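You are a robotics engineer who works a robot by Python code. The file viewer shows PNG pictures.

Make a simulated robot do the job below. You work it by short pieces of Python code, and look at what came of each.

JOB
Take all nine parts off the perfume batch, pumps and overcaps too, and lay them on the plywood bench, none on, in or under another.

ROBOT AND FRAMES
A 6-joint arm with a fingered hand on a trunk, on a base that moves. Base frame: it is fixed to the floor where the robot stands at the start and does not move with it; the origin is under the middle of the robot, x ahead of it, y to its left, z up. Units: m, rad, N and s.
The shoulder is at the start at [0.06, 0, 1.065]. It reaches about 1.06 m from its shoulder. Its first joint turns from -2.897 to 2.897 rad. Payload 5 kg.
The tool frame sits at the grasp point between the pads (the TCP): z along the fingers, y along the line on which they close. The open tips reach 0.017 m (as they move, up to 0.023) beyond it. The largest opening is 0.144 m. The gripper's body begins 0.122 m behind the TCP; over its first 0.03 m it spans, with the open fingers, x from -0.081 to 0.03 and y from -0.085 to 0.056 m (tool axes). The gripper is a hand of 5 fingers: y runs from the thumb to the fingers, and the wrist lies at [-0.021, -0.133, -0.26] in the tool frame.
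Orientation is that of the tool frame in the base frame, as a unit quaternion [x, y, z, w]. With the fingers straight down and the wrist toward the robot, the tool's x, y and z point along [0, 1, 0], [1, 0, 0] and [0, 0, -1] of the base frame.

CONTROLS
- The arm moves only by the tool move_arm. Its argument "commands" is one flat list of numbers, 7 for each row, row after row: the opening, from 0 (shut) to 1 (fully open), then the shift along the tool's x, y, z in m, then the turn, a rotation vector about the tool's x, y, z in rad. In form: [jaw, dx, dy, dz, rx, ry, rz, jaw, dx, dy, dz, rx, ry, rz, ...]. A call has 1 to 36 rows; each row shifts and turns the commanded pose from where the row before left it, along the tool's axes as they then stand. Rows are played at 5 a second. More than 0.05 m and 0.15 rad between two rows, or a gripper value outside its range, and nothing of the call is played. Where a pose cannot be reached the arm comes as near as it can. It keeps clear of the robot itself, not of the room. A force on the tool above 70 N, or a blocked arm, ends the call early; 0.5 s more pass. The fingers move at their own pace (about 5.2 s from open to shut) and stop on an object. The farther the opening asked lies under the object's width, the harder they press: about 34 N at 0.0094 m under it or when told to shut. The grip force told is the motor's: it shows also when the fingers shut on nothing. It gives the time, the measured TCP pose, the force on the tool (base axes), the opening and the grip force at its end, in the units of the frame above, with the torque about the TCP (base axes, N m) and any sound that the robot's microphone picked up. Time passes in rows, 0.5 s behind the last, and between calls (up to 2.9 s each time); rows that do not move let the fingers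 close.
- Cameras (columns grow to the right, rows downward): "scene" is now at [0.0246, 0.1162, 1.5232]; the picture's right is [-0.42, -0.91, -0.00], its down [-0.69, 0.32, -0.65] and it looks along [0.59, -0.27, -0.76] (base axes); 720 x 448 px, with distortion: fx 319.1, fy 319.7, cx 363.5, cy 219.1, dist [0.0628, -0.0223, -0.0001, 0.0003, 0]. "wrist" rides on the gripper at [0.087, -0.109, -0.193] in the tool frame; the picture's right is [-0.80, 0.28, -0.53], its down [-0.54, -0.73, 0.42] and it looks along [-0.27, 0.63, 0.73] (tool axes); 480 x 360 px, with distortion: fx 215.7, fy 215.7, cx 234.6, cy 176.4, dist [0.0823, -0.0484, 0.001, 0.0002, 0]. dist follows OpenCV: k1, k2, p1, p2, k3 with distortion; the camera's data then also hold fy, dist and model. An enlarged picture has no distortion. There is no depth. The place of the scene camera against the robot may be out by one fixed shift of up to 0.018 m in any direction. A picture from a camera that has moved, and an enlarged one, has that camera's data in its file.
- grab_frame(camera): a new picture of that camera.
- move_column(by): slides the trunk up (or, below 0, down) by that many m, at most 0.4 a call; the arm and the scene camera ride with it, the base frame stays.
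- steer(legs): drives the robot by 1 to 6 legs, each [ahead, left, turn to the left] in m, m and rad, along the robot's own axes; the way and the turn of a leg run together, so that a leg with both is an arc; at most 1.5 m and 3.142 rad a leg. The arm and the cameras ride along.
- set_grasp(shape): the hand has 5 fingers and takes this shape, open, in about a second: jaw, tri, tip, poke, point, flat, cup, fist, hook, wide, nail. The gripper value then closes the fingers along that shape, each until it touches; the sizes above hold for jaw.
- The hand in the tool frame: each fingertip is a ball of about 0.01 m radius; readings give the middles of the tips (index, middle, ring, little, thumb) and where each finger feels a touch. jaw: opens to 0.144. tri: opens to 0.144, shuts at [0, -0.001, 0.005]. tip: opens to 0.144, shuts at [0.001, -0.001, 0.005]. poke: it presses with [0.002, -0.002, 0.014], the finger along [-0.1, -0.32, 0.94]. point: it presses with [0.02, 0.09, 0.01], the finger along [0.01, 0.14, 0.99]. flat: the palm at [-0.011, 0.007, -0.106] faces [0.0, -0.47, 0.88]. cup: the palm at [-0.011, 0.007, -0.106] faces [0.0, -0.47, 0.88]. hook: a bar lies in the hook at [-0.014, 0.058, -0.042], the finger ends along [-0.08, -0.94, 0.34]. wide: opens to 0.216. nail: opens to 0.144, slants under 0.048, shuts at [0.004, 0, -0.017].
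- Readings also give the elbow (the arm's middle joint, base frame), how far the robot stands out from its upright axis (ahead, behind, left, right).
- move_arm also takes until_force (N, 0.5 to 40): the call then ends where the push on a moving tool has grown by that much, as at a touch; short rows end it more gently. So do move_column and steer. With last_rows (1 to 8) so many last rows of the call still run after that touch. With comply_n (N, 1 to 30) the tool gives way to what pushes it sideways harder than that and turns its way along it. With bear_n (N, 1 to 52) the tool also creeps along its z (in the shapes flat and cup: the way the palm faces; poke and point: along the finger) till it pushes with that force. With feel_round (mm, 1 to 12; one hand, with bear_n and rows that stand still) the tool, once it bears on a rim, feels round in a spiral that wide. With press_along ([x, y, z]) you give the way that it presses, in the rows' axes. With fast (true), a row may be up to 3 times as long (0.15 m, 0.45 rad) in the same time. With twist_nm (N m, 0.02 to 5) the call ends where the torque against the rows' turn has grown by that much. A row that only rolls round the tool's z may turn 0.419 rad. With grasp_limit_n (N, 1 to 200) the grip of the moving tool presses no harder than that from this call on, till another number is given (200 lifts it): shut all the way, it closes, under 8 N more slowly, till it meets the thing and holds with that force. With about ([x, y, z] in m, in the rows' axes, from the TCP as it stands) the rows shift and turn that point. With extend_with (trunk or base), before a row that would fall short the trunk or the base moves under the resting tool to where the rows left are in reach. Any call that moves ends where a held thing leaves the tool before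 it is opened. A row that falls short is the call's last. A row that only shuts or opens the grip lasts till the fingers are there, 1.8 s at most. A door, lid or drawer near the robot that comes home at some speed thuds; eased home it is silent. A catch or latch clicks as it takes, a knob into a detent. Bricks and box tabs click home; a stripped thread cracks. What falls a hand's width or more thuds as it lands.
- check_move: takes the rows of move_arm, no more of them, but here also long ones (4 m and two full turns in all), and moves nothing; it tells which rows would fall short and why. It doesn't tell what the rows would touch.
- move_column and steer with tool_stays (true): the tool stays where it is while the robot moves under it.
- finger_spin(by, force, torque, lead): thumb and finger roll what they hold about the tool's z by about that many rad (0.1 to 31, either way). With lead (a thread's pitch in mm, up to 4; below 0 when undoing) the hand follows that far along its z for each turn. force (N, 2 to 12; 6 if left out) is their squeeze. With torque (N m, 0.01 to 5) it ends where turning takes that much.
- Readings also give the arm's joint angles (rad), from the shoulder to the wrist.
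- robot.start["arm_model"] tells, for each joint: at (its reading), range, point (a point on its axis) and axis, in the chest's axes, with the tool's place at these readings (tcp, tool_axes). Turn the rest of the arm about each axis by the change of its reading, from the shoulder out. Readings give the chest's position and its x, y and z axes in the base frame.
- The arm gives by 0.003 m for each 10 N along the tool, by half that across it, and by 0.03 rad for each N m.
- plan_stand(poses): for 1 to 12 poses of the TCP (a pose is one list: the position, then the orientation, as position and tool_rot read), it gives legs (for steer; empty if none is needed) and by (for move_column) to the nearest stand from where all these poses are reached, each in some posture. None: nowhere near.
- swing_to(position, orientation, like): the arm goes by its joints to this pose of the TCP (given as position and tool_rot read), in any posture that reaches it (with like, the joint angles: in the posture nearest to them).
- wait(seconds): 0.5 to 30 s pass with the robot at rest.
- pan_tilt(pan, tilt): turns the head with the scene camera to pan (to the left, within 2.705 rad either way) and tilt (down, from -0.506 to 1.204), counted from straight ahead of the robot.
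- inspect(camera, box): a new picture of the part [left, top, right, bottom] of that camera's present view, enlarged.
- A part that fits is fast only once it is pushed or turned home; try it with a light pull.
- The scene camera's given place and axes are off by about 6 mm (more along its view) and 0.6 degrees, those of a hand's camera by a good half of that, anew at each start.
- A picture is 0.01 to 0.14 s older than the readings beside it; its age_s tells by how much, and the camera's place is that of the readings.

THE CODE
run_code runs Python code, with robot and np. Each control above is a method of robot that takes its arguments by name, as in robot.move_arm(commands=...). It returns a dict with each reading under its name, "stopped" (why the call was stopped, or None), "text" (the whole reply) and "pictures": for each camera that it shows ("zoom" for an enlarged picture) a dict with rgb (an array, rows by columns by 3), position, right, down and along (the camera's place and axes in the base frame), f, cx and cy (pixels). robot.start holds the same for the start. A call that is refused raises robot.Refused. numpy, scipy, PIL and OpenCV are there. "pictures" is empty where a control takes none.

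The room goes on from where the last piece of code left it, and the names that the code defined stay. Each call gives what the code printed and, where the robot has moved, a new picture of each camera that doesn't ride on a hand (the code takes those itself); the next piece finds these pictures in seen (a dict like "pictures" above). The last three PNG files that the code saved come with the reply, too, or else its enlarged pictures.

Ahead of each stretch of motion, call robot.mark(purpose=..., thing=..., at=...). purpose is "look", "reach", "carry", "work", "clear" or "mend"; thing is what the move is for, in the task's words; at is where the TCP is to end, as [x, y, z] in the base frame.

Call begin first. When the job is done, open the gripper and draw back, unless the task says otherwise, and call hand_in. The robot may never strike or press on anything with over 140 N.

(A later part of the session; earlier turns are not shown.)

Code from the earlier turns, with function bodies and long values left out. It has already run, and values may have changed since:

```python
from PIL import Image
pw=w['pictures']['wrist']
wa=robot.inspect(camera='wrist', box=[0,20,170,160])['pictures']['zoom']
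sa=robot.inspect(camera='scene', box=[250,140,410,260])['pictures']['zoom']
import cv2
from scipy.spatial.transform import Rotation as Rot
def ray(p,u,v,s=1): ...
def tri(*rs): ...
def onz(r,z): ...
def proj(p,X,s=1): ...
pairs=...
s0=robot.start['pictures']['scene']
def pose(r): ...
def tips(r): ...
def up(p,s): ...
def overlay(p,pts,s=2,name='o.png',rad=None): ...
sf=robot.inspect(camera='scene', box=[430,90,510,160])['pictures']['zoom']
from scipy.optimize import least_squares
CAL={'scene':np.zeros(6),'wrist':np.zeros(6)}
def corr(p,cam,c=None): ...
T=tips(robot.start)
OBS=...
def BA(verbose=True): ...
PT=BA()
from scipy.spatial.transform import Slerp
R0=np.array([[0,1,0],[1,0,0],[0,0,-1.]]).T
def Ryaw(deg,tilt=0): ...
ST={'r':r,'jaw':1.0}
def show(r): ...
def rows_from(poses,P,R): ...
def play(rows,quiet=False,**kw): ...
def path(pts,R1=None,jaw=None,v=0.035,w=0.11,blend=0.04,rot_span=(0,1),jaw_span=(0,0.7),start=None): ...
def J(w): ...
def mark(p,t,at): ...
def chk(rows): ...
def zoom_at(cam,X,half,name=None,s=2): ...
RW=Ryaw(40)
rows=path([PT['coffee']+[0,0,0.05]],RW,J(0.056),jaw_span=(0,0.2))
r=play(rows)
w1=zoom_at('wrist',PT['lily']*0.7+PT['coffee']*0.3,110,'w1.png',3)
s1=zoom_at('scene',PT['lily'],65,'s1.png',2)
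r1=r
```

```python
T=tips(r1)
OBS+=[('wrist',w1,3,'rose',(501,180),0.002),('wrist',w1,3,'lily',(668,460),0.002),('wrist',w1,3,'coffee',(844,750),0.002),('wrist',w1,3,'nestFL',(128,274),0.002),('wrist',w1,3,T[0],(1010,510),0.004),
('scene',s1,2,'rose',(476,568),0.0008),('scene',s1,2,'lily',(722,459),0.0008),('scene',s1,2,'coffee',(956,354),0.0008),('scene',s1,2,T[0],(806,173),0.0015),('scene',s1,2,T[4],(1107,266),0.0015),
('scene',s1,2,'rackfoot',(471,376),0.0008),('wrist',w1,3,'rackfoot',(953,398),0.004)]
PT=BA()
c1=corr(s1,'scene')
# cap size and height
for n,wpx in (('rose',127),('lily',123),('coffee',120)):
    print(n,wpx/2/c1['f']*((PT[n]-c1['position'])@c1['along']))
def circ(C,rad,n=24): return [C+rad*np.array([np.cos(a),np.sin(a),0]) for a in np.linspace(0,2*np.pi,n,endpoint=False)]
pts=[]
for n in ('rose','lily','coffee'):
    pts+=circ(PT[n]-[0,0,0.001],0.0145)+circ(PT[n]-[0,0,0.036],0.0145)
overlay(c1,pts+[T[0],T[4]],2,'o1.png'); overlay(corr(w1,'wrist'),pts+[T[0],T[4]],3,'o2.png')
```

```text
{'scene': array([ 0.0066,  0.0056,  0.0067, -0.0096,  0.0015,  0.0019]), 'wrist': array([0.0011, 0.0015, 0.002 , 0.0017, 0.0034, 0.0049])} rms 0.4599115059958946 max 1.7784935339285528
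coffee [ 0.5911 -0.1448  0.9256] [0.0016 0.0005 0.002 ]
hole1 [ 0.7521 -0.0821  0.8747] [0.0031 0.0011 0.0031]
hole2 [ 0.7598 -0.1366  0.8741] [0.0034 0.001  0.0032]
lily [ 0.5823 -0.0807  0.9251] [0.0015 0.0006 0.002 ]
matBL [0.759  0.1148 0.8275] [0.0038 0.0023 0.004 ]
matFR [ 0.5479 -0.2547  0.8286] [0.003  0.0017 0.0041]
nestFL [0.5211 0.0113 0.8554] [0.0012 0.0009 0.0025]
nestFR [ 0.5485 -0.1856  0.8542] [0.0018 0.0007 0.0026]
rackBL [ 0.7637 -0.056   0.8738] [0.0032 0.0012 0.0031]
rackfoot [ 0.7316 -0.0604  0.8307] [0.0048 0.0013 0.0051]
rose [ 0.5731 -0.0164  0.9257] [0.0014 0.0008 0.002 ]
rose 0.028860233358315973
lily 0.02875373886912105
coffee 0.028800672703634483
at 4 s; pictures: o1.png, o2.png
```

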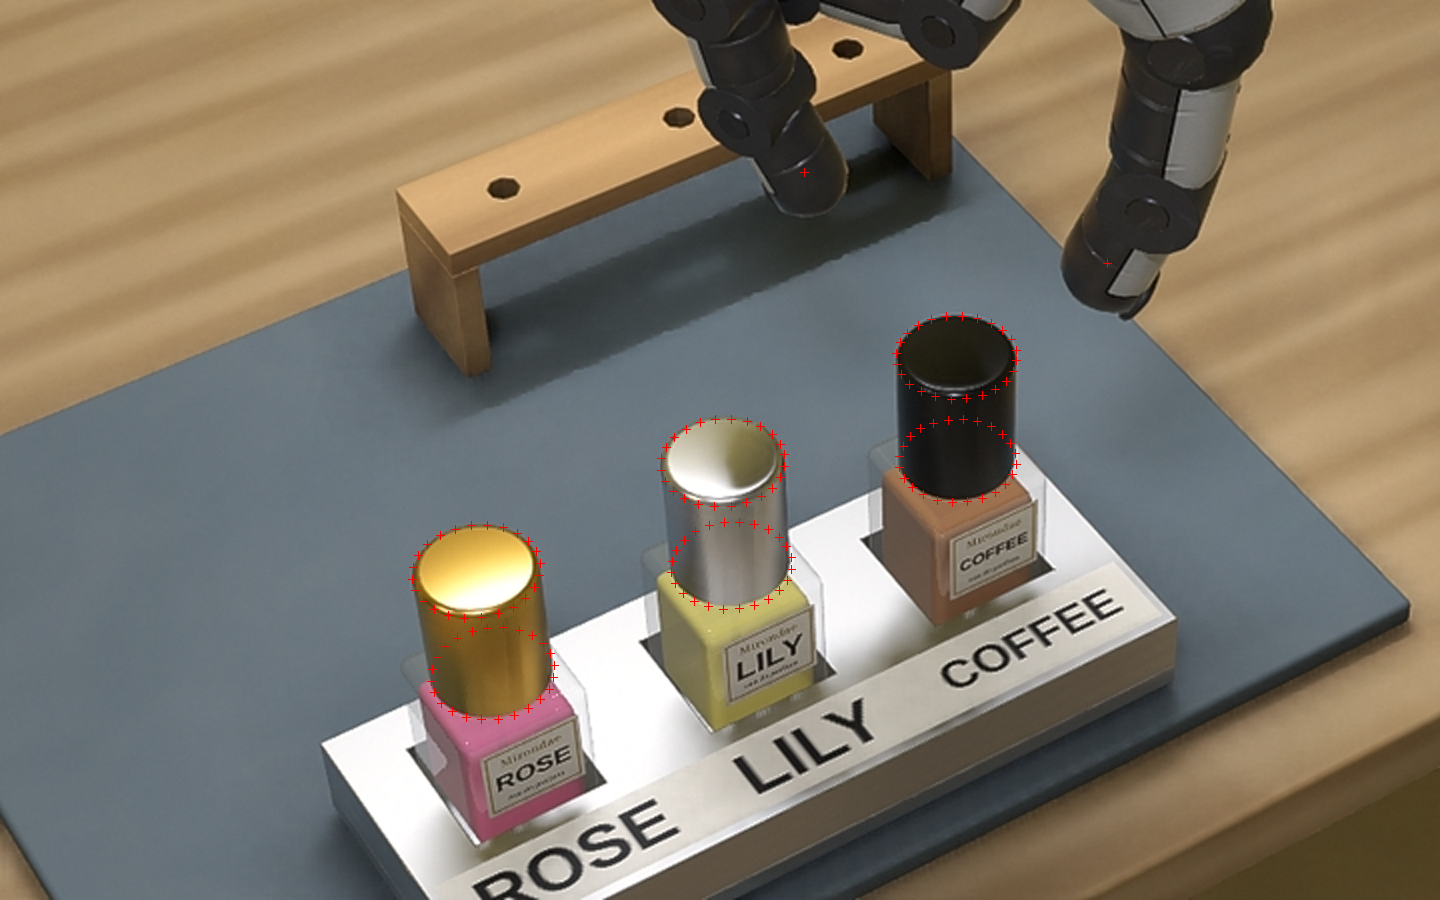

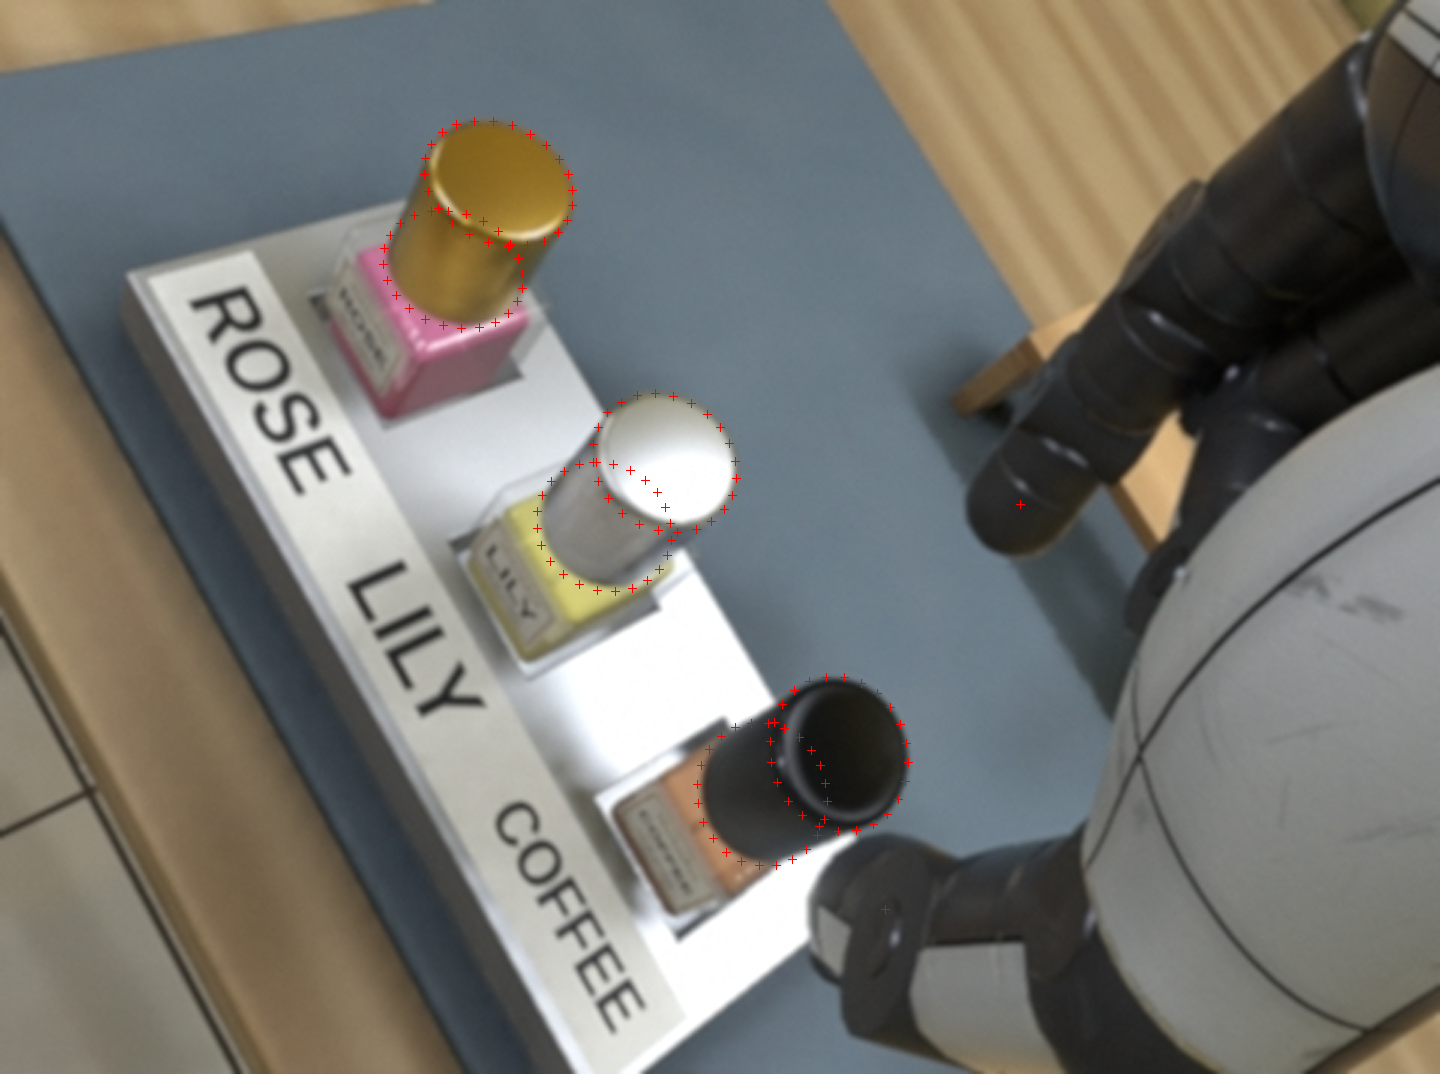

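```python
B={n:PT[n][:2].copy() for n in ('rose','lily','coffee')}
g=np.r_[B['coffee'],0.9175]
mark('reach','overcap of the COFFEE bottle',g)
r=play(path([g],RW,J(0.042),v=0.018,jaw_span=(0,1)))
r=play([[0,0,0,0,0,0,0]],grasp_limit_n=18)
w2=zoom_at('wrist',g,70,'w1.png',2); s2=zoom_at('scene',g,45,'s1.png',1)
```

```text
time: 6.0
position: [0.5903, -0.1454, 0.9178]
tool_rot: [0.422, 0.906, 0.002, 0.001]
ft_force: [-0.9, 0.7, 0.2]
ft_torque: [0.03, 0.0, 0.0]
gripper_width: 0.0387
finger_force: 0.0
fingertips: [[0.0, 0.032, 0.0059], [-0.0121, -0.0063, -0.0667], [-0.0355, -0.0099, -0.0783], [-0.0519, -0.0117, -0.0873], [-0.0005, -0.0318, 0.005]]
joint angles: [0.513, 0.323, 0.0, 1.873, 0.552, 1.026, -2.009]
joints allow a turn about the tool's z of: [0.698, -1.047]
time: 7.5
position: [0.5905, -0.1453, 0.9174]
tool_rot: [0.422, 0.906, 0.002, 0.001]
ft_force: [0.5, 0.3, 0.1]
mean force: [0.14, 0.12, 0.14]
ft_torque: [0.06, -0.03, -0.01]
gripper_width: 0.0214
finger_force: 17.9
fingertips: [[0.0014, 0.0199, 0.0063], [-0.012, -0.0057, -0.0759], [-0.0354, -0.0108, -0.0865], [-0.0509, -0.0096, -0.0951], [0.0006, -0.022, 0.0047]]
touch: [[0.0004, 0.0135, 0.0062], -, -, -, [0.001, -0.0137, 0.0045]]
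joint angles: [0.513, 0.325, 0.0, 1.873, 0.553, 1.026, -2.011]
joints allow a turn about the tool's z of: [0.698, -1.047]
at 8 s; pictures: scene, w1.png, s1.png
```

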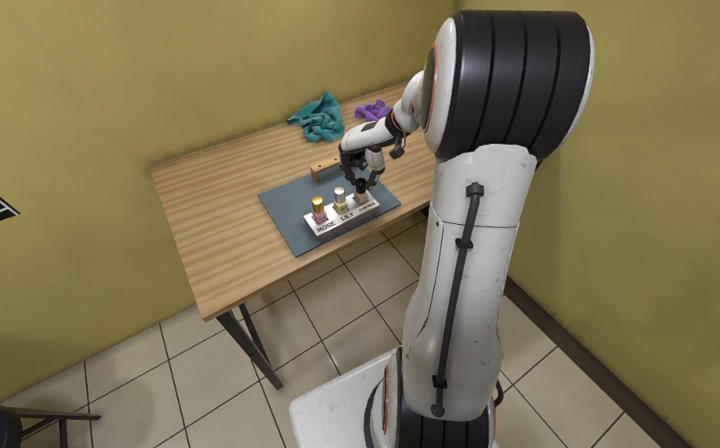

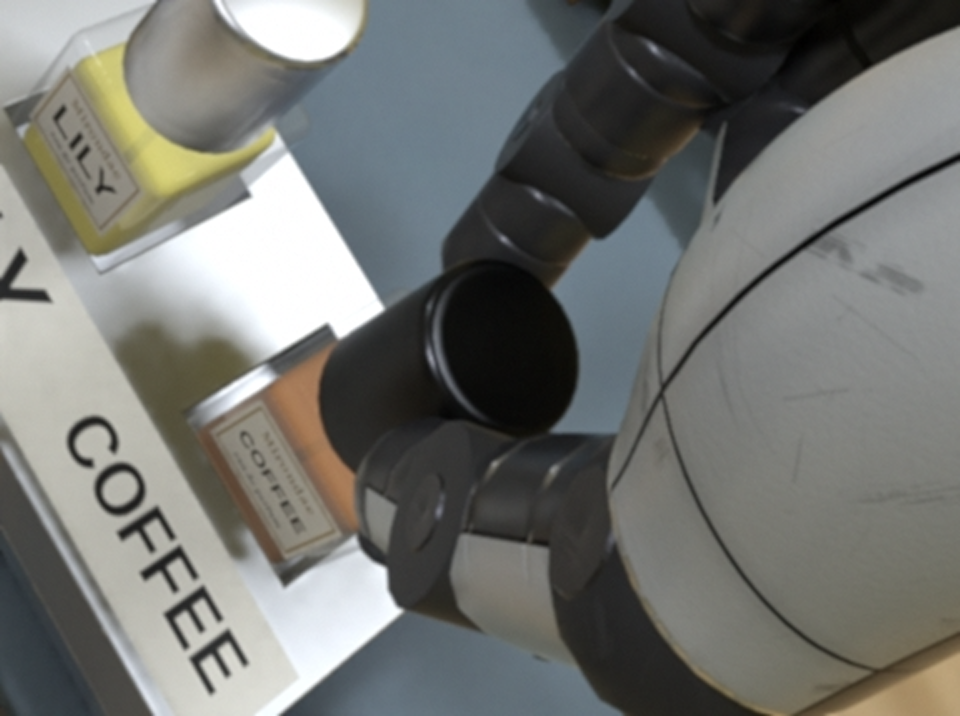

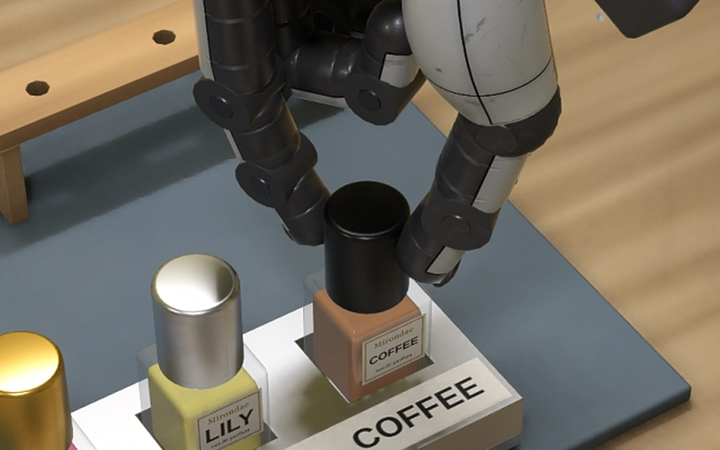

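```python
mark('work','overcap of the COFFEE bottle',g+[0,0,0.05])
r=play([[0,0,0,-0.002,0,0,0]]*5)
w2=zoom_at('wrist',g,70,'w1.png',2); s2=zoom_at('scene',g,45,'s1.png',1)
```

```text
time: 9.0
position: [0.5902, -0.1457, 0.9282]
tool_rot: [0.422, 0.906, 0.002, 0.001]
ft_force: [0.0, 0.3, -2.1]
ft_torque: [0.04, -0.05, 0.0]
gripper_width: 0.0219
finger_force: 18.0
fingertips: [[0.0014, 0.0199, 0.0063], [-0.0113, -0.0032, -0.0831], [-0.0359, -0.0055, -0.0936], [-0.0527, -0.008, -0.0998], [-0.0004, -0.0222, 0.0042]]
touch: [[0.001, 0.0128, 0.0063], -, -, -, [0.0001, -0.0139, 0.0028]]
joint angles: [0.513, 0.309, 0.0, 1.866, 0.536, 1.044, -1.995]
joints allow a turn about the tool's z of: [0.698, -1.047]
at 9 s; pictures: scene, w1.png, s1.png
```

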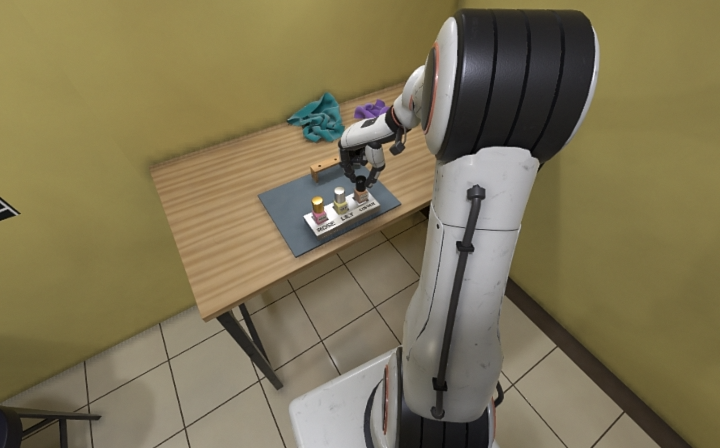

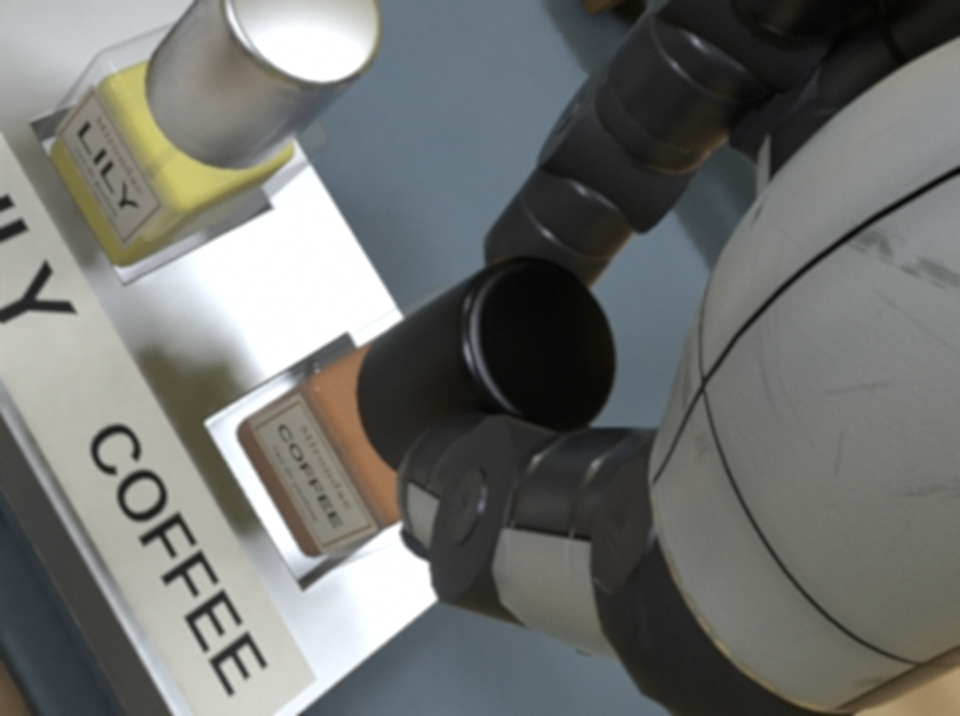

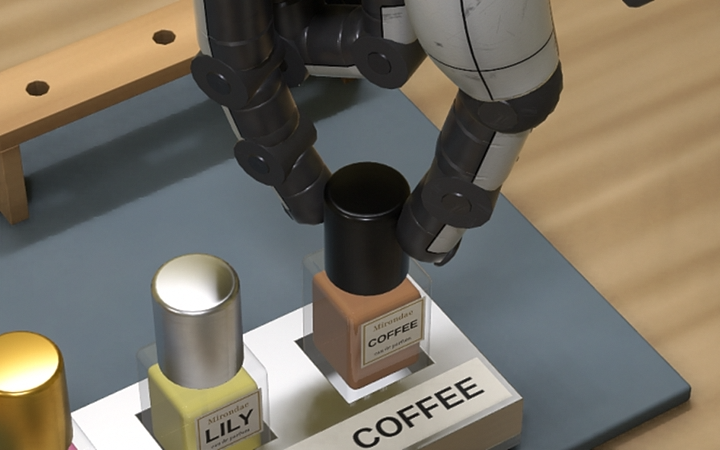

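```python
r=robot.wait(seconds=1.5); ST['r']=r; show(r)
s2=zoom_at('scene',np.r_[B['coffee'],0.885],30,'s1.png',2)
w2=zoom_at('wrist',np.r_[B['coffee'],0.88],40,'w1.png',2)
```

```text
time: 10.5
position: [0.5901, -0.1456, 0.9283]
tool_rot: [0.422, 0.906, 0.003, 0.001]
ft_force: [1.5, -0.2, -1.4]
mean force: [0.5, 0.78, -0.78]
ft_torque: [0.05, -0.09, 0.03]
gripper_width: 0.0219
finger_force: 17.6
fingertips: [[0.0014, 0.0199, 0.0063], [-0.0113, -0.0032, -0.0831], [-0.0359, -0.0055, -0.0936], [-0.0527, -0.008, -0.0998], [-0.0004, -0.0222, 0.0042]]
touch: [[0.0011, 0.0135, 0.0068], -, -, -, [0.0014, -0.0152, 0.0044]]
joint angles: [0.513, 0.309, 0.0, 1.866, 0.536, 1.044, -1.995]
at 11 s; pictures: scene, s1.png, w1.png
```

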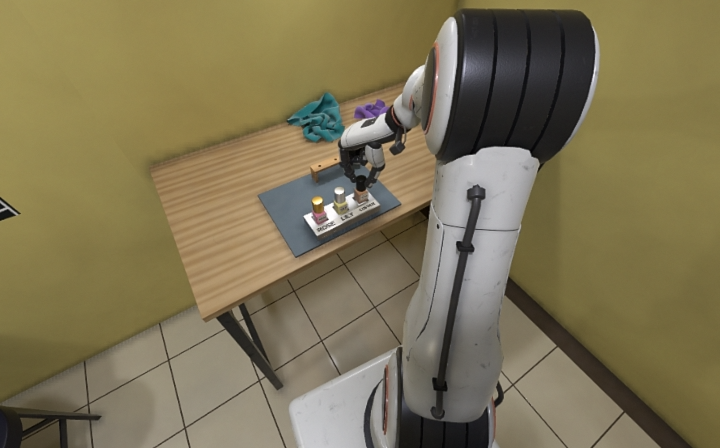

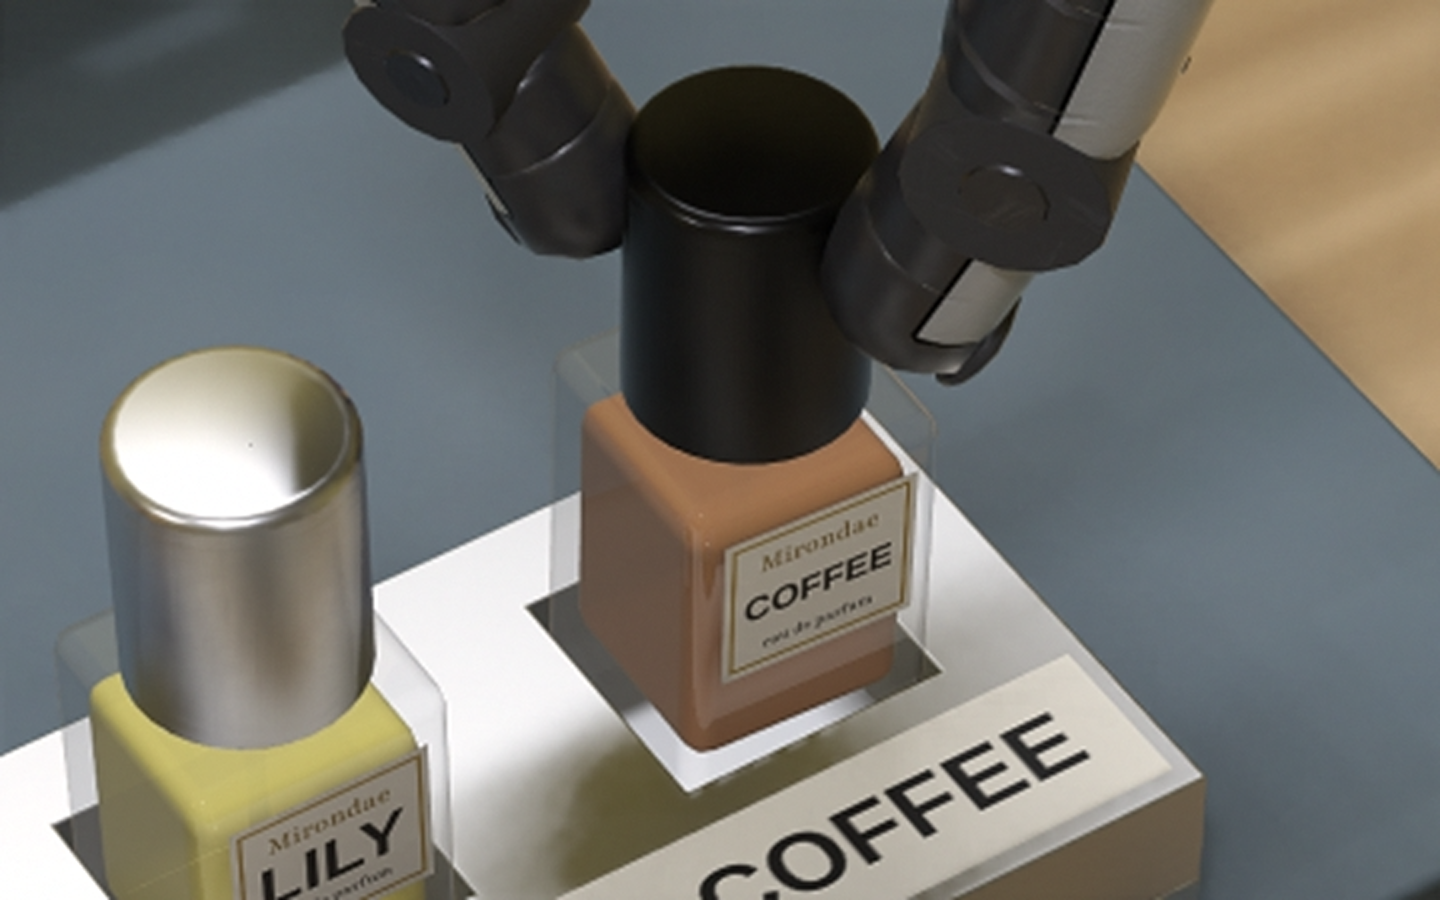

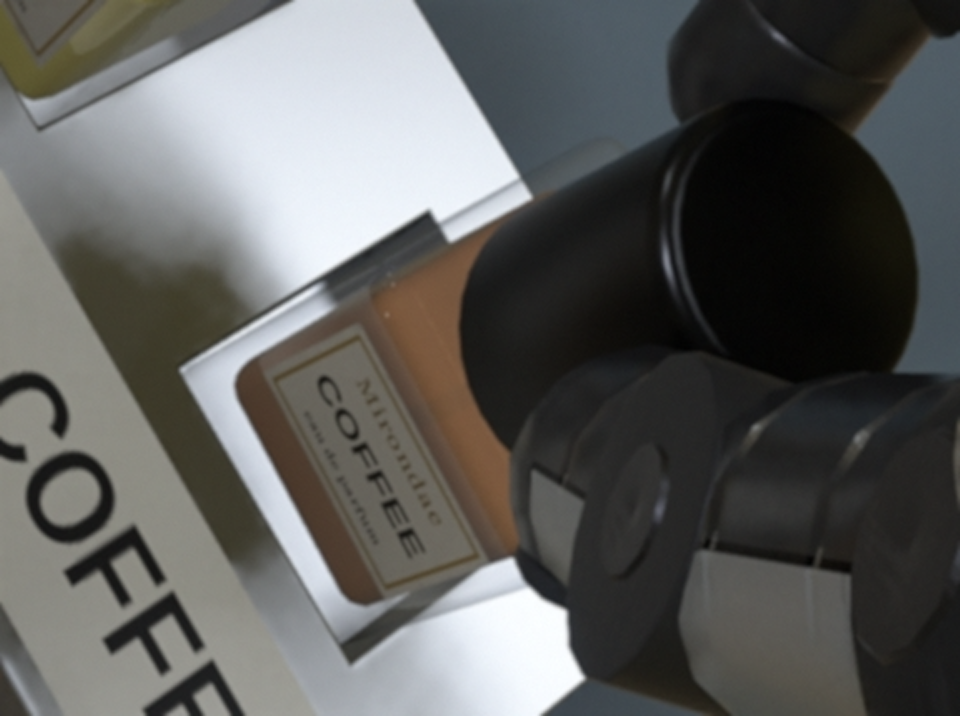

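```python
mark('work','overcap of the COFFEE bottle',g+[0,0,0.004])
r=play([[0,0,0,0.003,0,0,0]]*2+[[0,0,0,0,0,0,-0.06]]*8,twist_nm=0.18)
s3=zoom_at('scene',np.r_[B['coffee'],0.885],30,'s1.png',2)
w3=zoom_at('wrist',np.r_[B['coffee'],0.88],50,'w1.png',2)
```

```text
time: 12.9
position: [0.5902, -0.1451, 0.9224]
tool_rot: [0.197, 0.98, -0.001, -0.001]
ft_force: [0.0, -0.1, 0.7]
ft_torque: [0.01, 0.02, 0.02]
gripper_width: 0.0219
finger_force: 17.8
fingertips: [[0.0014, 0.0199, 0.0063], [-0.0113, -0.0032, -0.0831], [-0.0359, -0.0055, -0.0936], [-0.0527, -0.008, -0.0998], [0.0011, -0.024, 0.004]]
touch: [[0.0011, 0.0131, 0.0066], -, -, -, [0.0014, -0.0138, 0.0038]]
joint angles: [0.506, 0.475, 0.0, 1.634, 0.281, 1.431, -2.403]
joints allow a turn about the tool's z of: [1.222, -0.524]
heard: pop
at 13 s; pictures: scene, s1.png, w1.png
```

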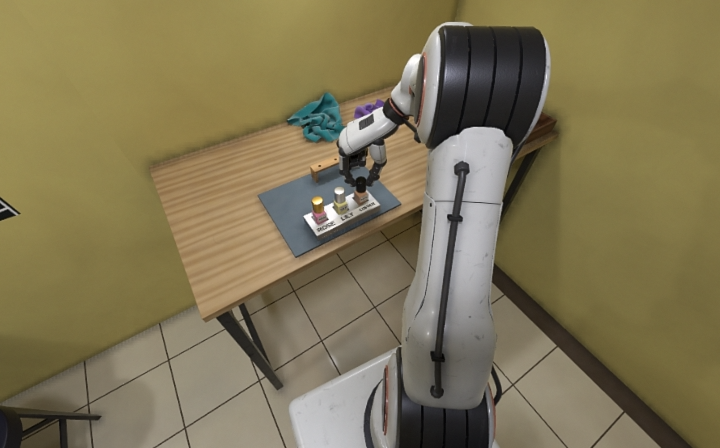

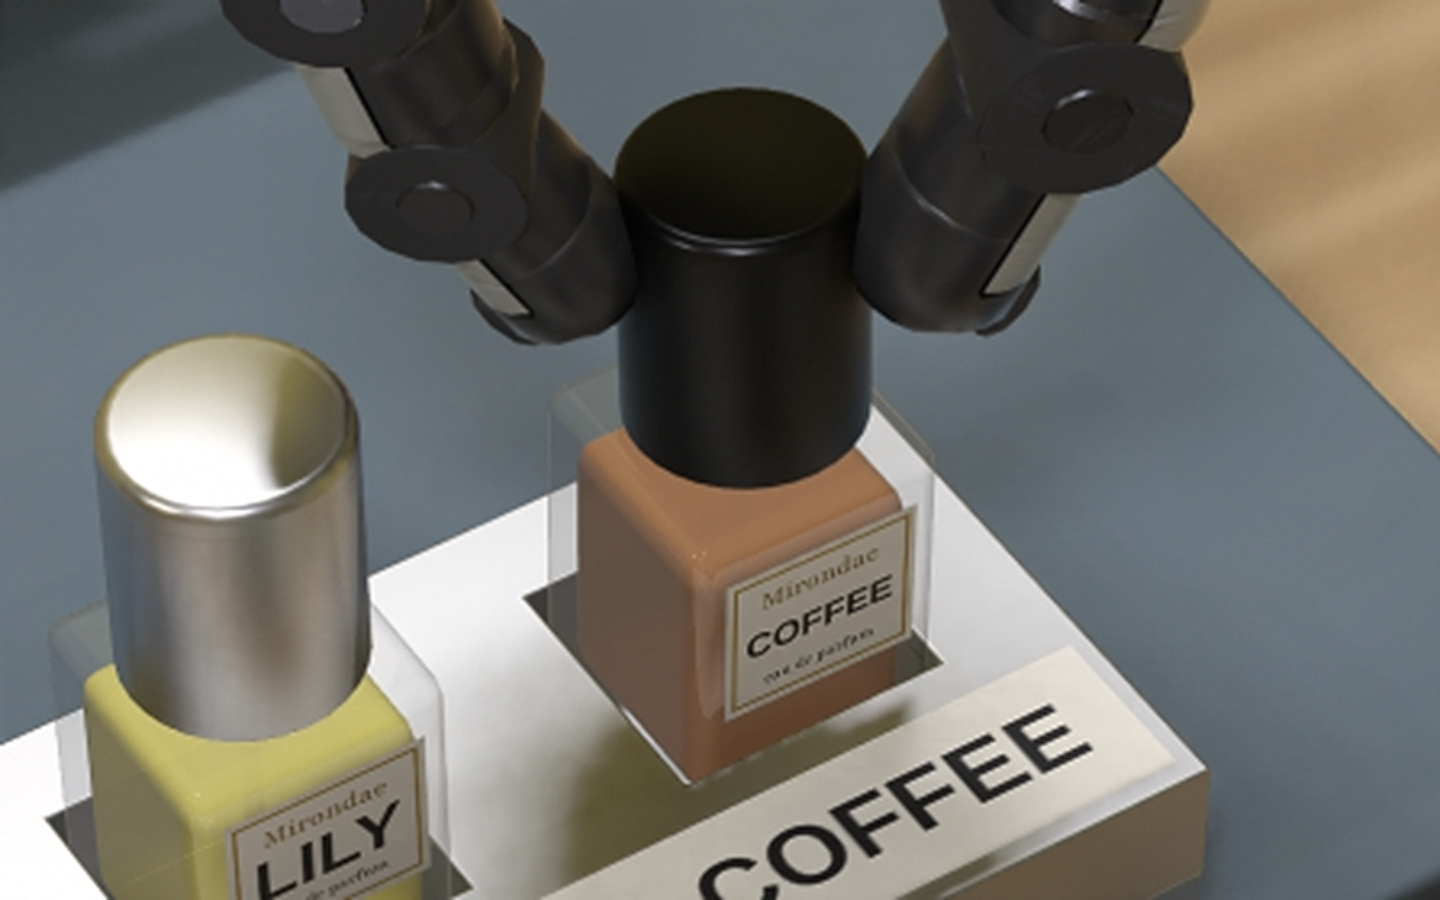

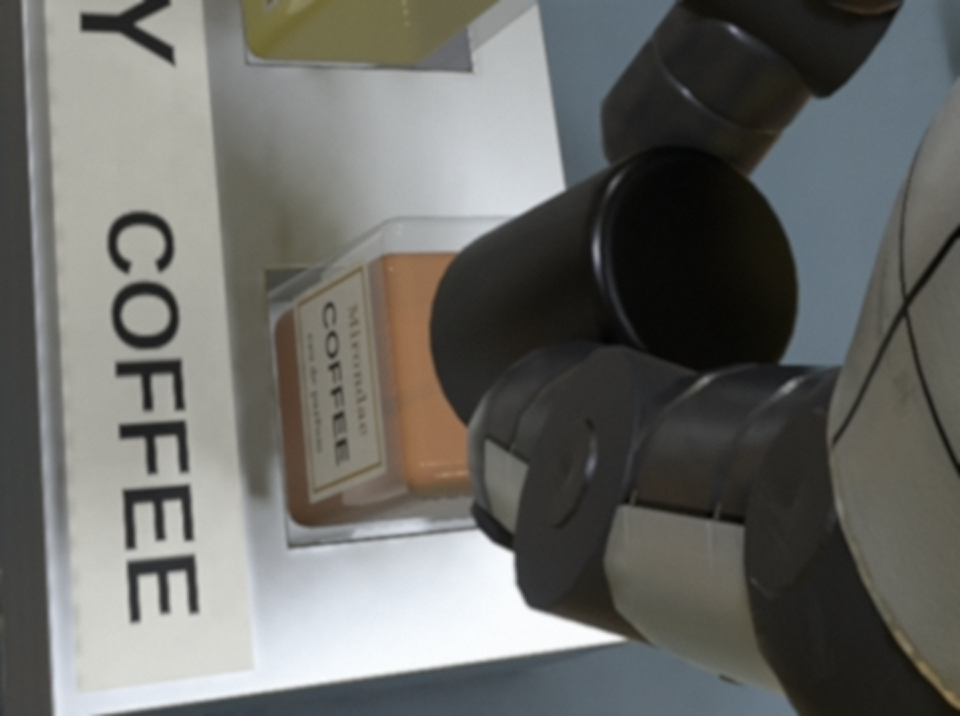

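```python
for nm,p,uv,lab in (('s1',s1,(1176,617),(1037,499)),('s2',s2,(1203,778),(916,473)),('s3',s3,(1210,770),(916,505))):
    c=corr(p,'scene'); print(nm,p['position'],p['f'],onz(ray(c,*uv,2),0.8545),onz(ray(c,*lab,2),0.88))
for nm,p,uv in (('s1',s1,(862,538)),('s2',s2,(527,607)),('s3',s3,(523,598))):
    c=corr(p,'scene'); print(nm,onz(ray(c,*uv,2),0.8545))
r=robot.wait(seconds=2); ST['r']=r; show(r)
```

```text
s1 [0.0256 0.1167 1.5231] 1773.2 [ 0.5494 -0.186   0.8545] [ 0.5791 -0.1611  0.88  ]
s2 [0.0258 0.1166 1.5231] 3796.5 [ 0.5486 -0.1858  0.8545] [ 0.5855 -0.1657  0.88  ]
s3 [0.0261 0.1165 1.5231] 3832.2 [ 0.5483 -0.1861  0.8545] [ 0.5792 -0.1625  0.88  ]
s1 [ 0.6078 -0.1253  0.8545]
s2 [ 0.6074 -0.1249  0.8545]
s3 [ 0.6073 -0.1246  0.8545]
time: 14.9
position: [0.5901, -0.1449, 0.9224]
tool_rot: [0.198, 0.98, 0.0, -0.002]
ft_force: [-0.8, 0.5, 0.5]
mean force: [-0.25, 0.39, -0.25]
ft_torque: [0.01, -0.04, 0.0]
gripper_width: 0.0219
finger_force: 18.3
fingertips: [[0.0014, 0.0199, 0.0063], [-0.0113, -0.0032, -0.0831], [-0.0359, -0.0055, -0.0936], [-0.0527, -0.008, -0.0998], [0.0004, -0.0226, 0.0043]]
touch: [[0.0003, 0.0125, 0.0066], -, -, -, [0.0002, -0.0138, 0.0041]]
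joint angles: [0.506, 0.476, 0.0, 1.634, 0.281, 1.431, -2.402]
at 15 s; pictures: scene
```

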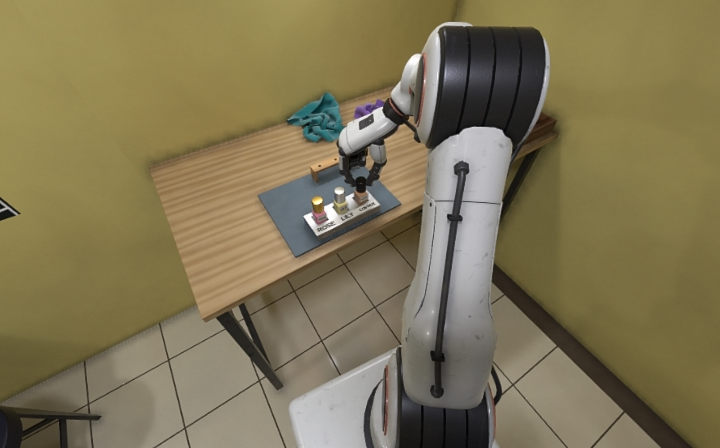

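```python
mark('work','overcap of the COFFEE bottle',g+[0,0,0.05])
r=play([[0,0,0,-0.002,0,0,0.05]]*5)
s3=zoom_at('scene',np.r_[B['coffee'],0.89],30,'s1.png',1)
w3=zoom_at('wrist',np.r_[B['coffee'],0.89],50,'w1.png',2)
```

```text
time: 16.5
position: [0.5895, -0.146, 0.9307]
tool_rot: [0.315, 0.949, -0.001, 0.001]
ft_force: [-0.2, -0.1, 0.0]
ft_torque: [-0.01, 0.01, 0.0]
gripper_width: 0.0219
finger_force: 18.0
fingertips: [[0.0014, 0.0199, 0.0063], [-0.0113, -0.0032, -0.0831], [-0.0359, -0.0055, -0.0936], [-0.0527, -0.008, -0.0998], [0.0004, -0.0226, 0.0043]]
touch: [[0.0012, 0.0125, 0.0062], -, -, -, [0.0, -0.0137, 0.0037]]
joint angles: [0.517, 0.38, 0.0, 1.751, 0.408, 1.246, -2.192]
joints allow a turn about the tool's z of: [0.873, -0.873]
at 16 s; pictures: scene, s1.png, w1.png
```

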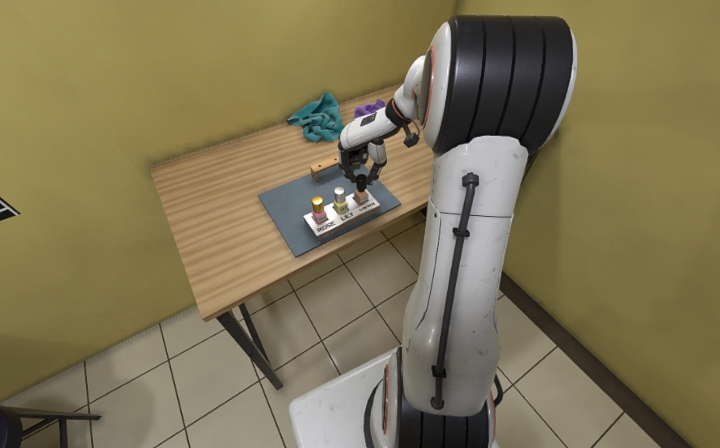

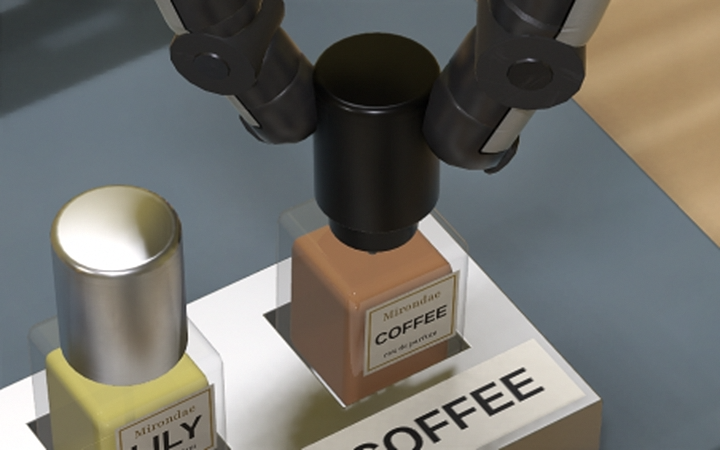

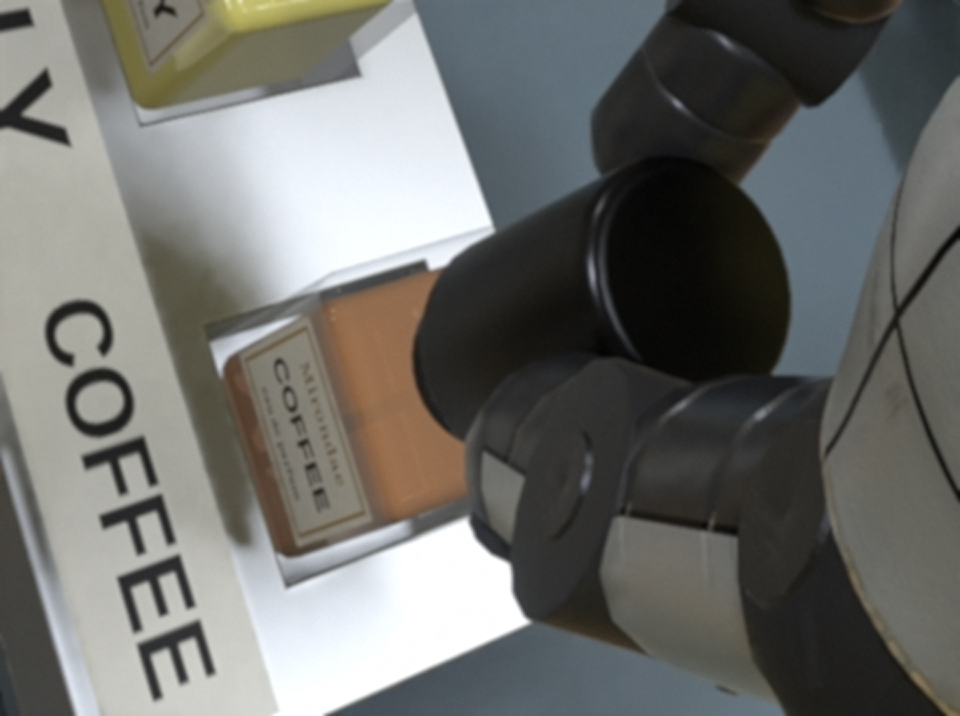

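```python
r=play([[0,0,0,-0.003,0,0,0.06]]*2+[[0,0,0,-0.005,0,0,0.055]]*2+[[0,0,0,-0.009,0,0,0]]*2)
s3=zoom_at('scene',np.r_[B['coffee'],0.90],30,'s1.png',2)
w3=zoom_at('wrist',np.r_[B['coffee'],0.90],45,'w1.png',2)
```

```text
time: 18.2
position: [0.5909, -0.1447, 0.9662]
tool_rot: [0.421, 0.907, 0.001, -0.001]
ft_force: [0.1, 0.3, -0.6]
ft_torque: [-0.01, -0.02, -0.02]
gripper_width: 0.0219
finger_force: 18.2
fingertips: [[0.0014, 0.0199, 0.0063], [-0.0113, -0.0032, -0.0831], [-0.0359, -0.0055, -0.0936], [-0.0527, -0.008, -0.0998], [0.0004, -0.0226, 0.0043]]
touch: [[0.001, 0.0131, 0.0063], -, -, -, [0.0001, -0.0133, 0.0039]]
joint angles: [0.511, 0.264, 0.0, 1.824, 0.461, 1.119, -1.939]
joints allow a turn about the tool's z of: [0.698, -1.047]
at 18 s; pictures: scene, s1.png, w1.png
```

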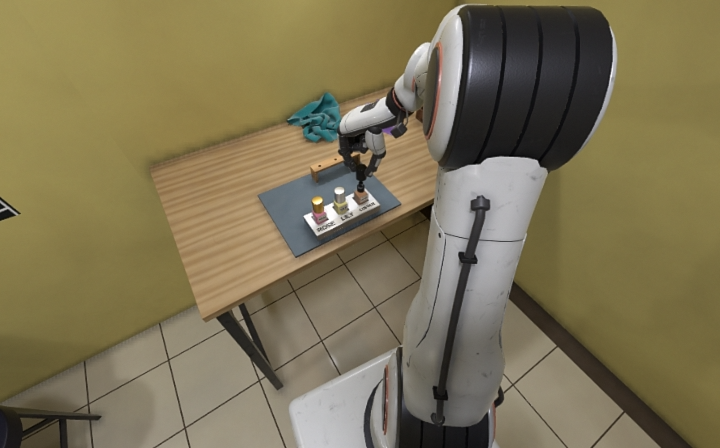

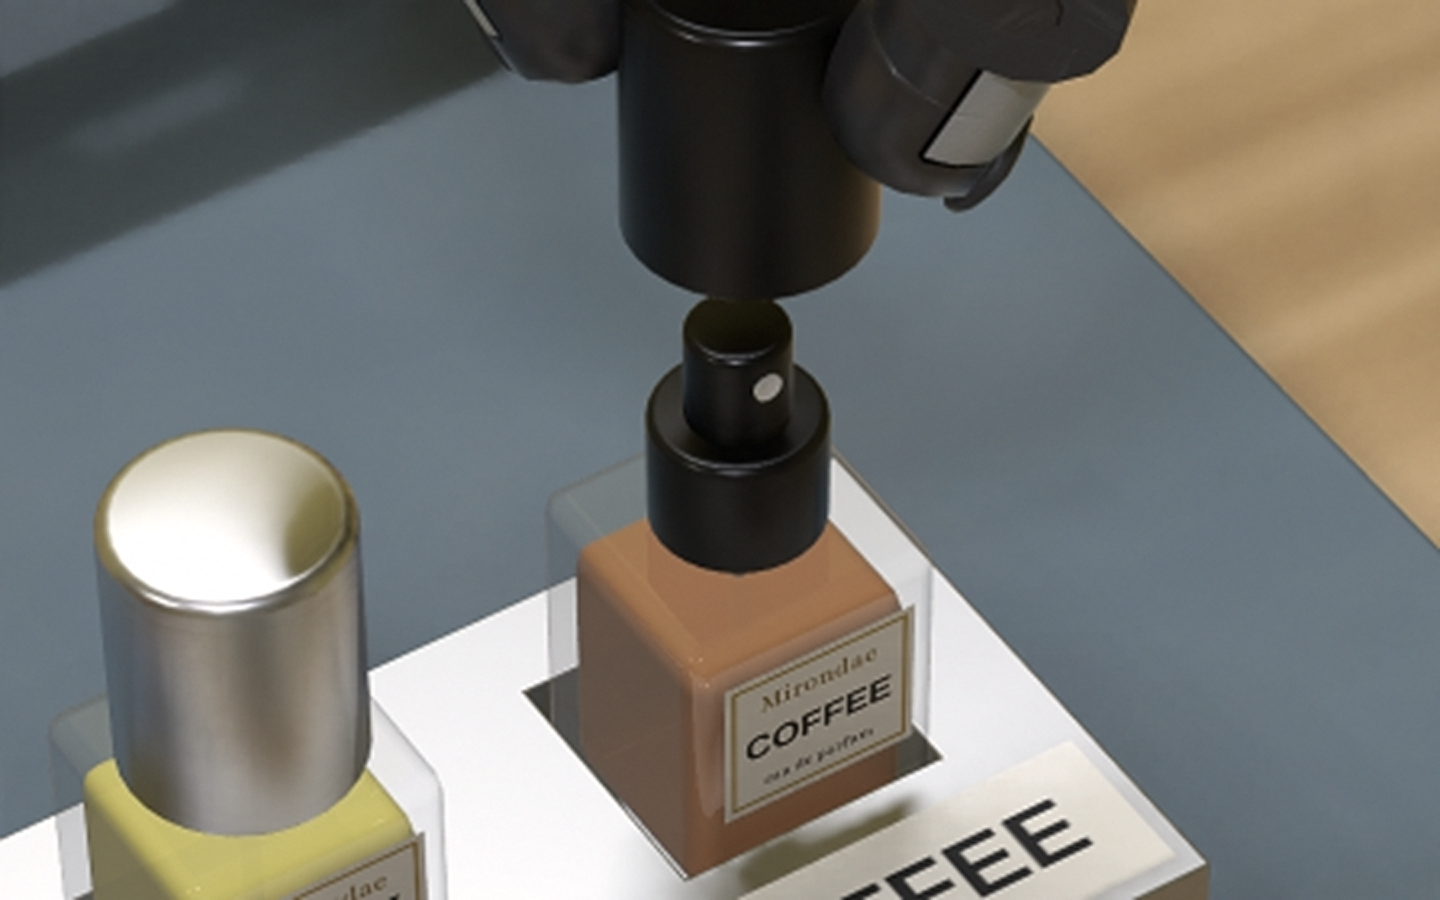

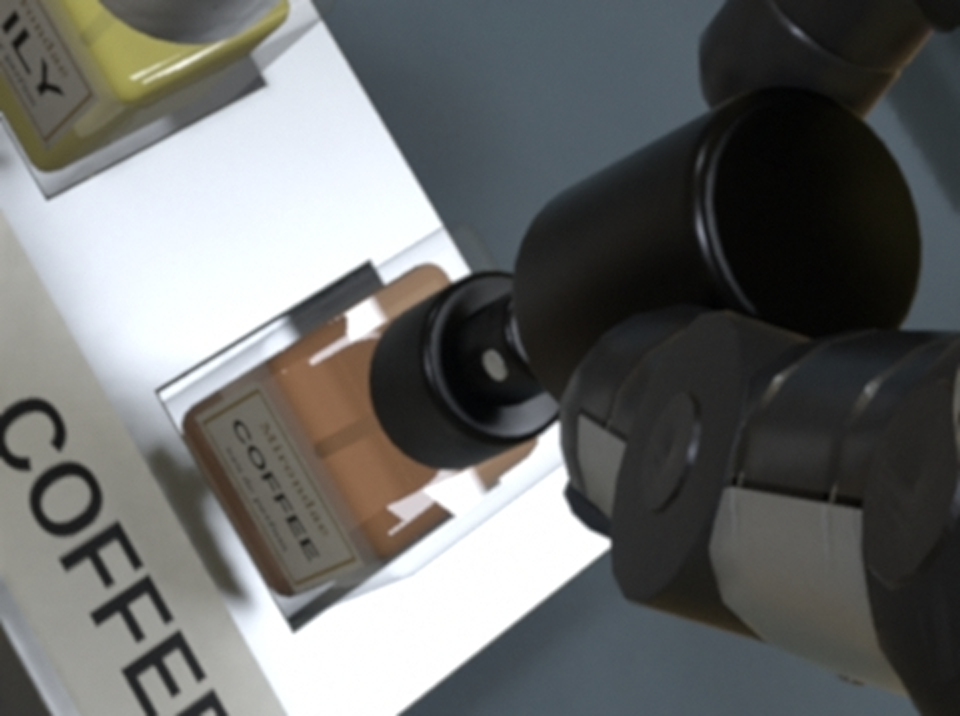

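```python
sH,wH=s3,w3
CAPS={'coffee':np.array([0.76,-0.285]),'lily':np.array([0.69,-0.295]),'rose':np.array([0.62,-0.305])}
d=CAPS['coffee']
mark('carry','overcap of the COFFEE bottle',np.r_[d,0.852])
P,_=pose(ST['r'])
r=play(path([P+[0,0,0.012],np.r_[d,0.95],np.r_[d,0.862]],RW,0,blend=0.06))
r=play([[0,0,0,0.0015,0,0,0]]*14,until_force=2.5)
s4=zoom_at('scene',np.r_[d,0.85],45,'s1.png',1)
w4=zoom_at('wrist',np.r_[d,0.85],90,'w1.png',2)
```

```text
time: 20.8
position: [0.7585, -0.2872, 0.863]
tool_rot: [0.425, 0.905, 0.001, 0.0]
ft_force: [0.1, -0.1, -1.1]
ft_torque: [-0.04, 0.02, -0.01]
gripper_width: 0.0219
finger_force: 17.9
fingertips: [[0.0014, 0.0199, 0.0063], [-0.0113, -0.0032, -0.0831], [-0.0359, -0.0055, -0.0936], [-0.0527, -0.008, -0.0998], [0.0012, -0.0228, 0.0038]]
touch: [[-0.0003, 0.0135, 0.0057], -, -, -, [0.0014, -0.0143, 0.0042]]
joint angles: [0.571, 1.007, 0.0, 0.894, 0.321, 1.325, -1.909]
joints allow a turn about the tool's z of: [0.873, -0.175]
time: 23.2
position: [0.7602, -0.2871, 0.8522]
tool_rot: [0.424, 0.905, 0.002, 0.001]
ft_force: [-0.4, 0.1, -0.1]
ft_torque: [0.02, -0.01, 0.03]
gripper_width: 0.022
finger_force: 18.1
fingertips: [[0.0014, 0.0199, 0.0063], [-0.0113, -0.0032, -0.0831], [-0.0359, -0.0055, -0.0936], [-0.0527, -0.008, -0.0998], [0.0012, -0.0228, 0.0038]]
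touch: [[0.001, 0.0129, 0.0059], -, -, -, [0.0011, -0.0139, 0.0041]]
joint angles: [0.569, 1.019, 0.0, 0.899, 0.332, 1.307, -1.915]
joints allow a turn about the tool's z of: [0.873, -0.175]
stopped in row 9: the force on the tool changed by as much as was asked; the commanded pose now lies on the row's line, as far along as the tool got
STOPPED stopped in row 9: the force on the tool changed by as much as was asked; the commanded pose now lies on the row's line, as far along as the tool got
at 23 s; pictures: scene, s1.png, w1.png
```

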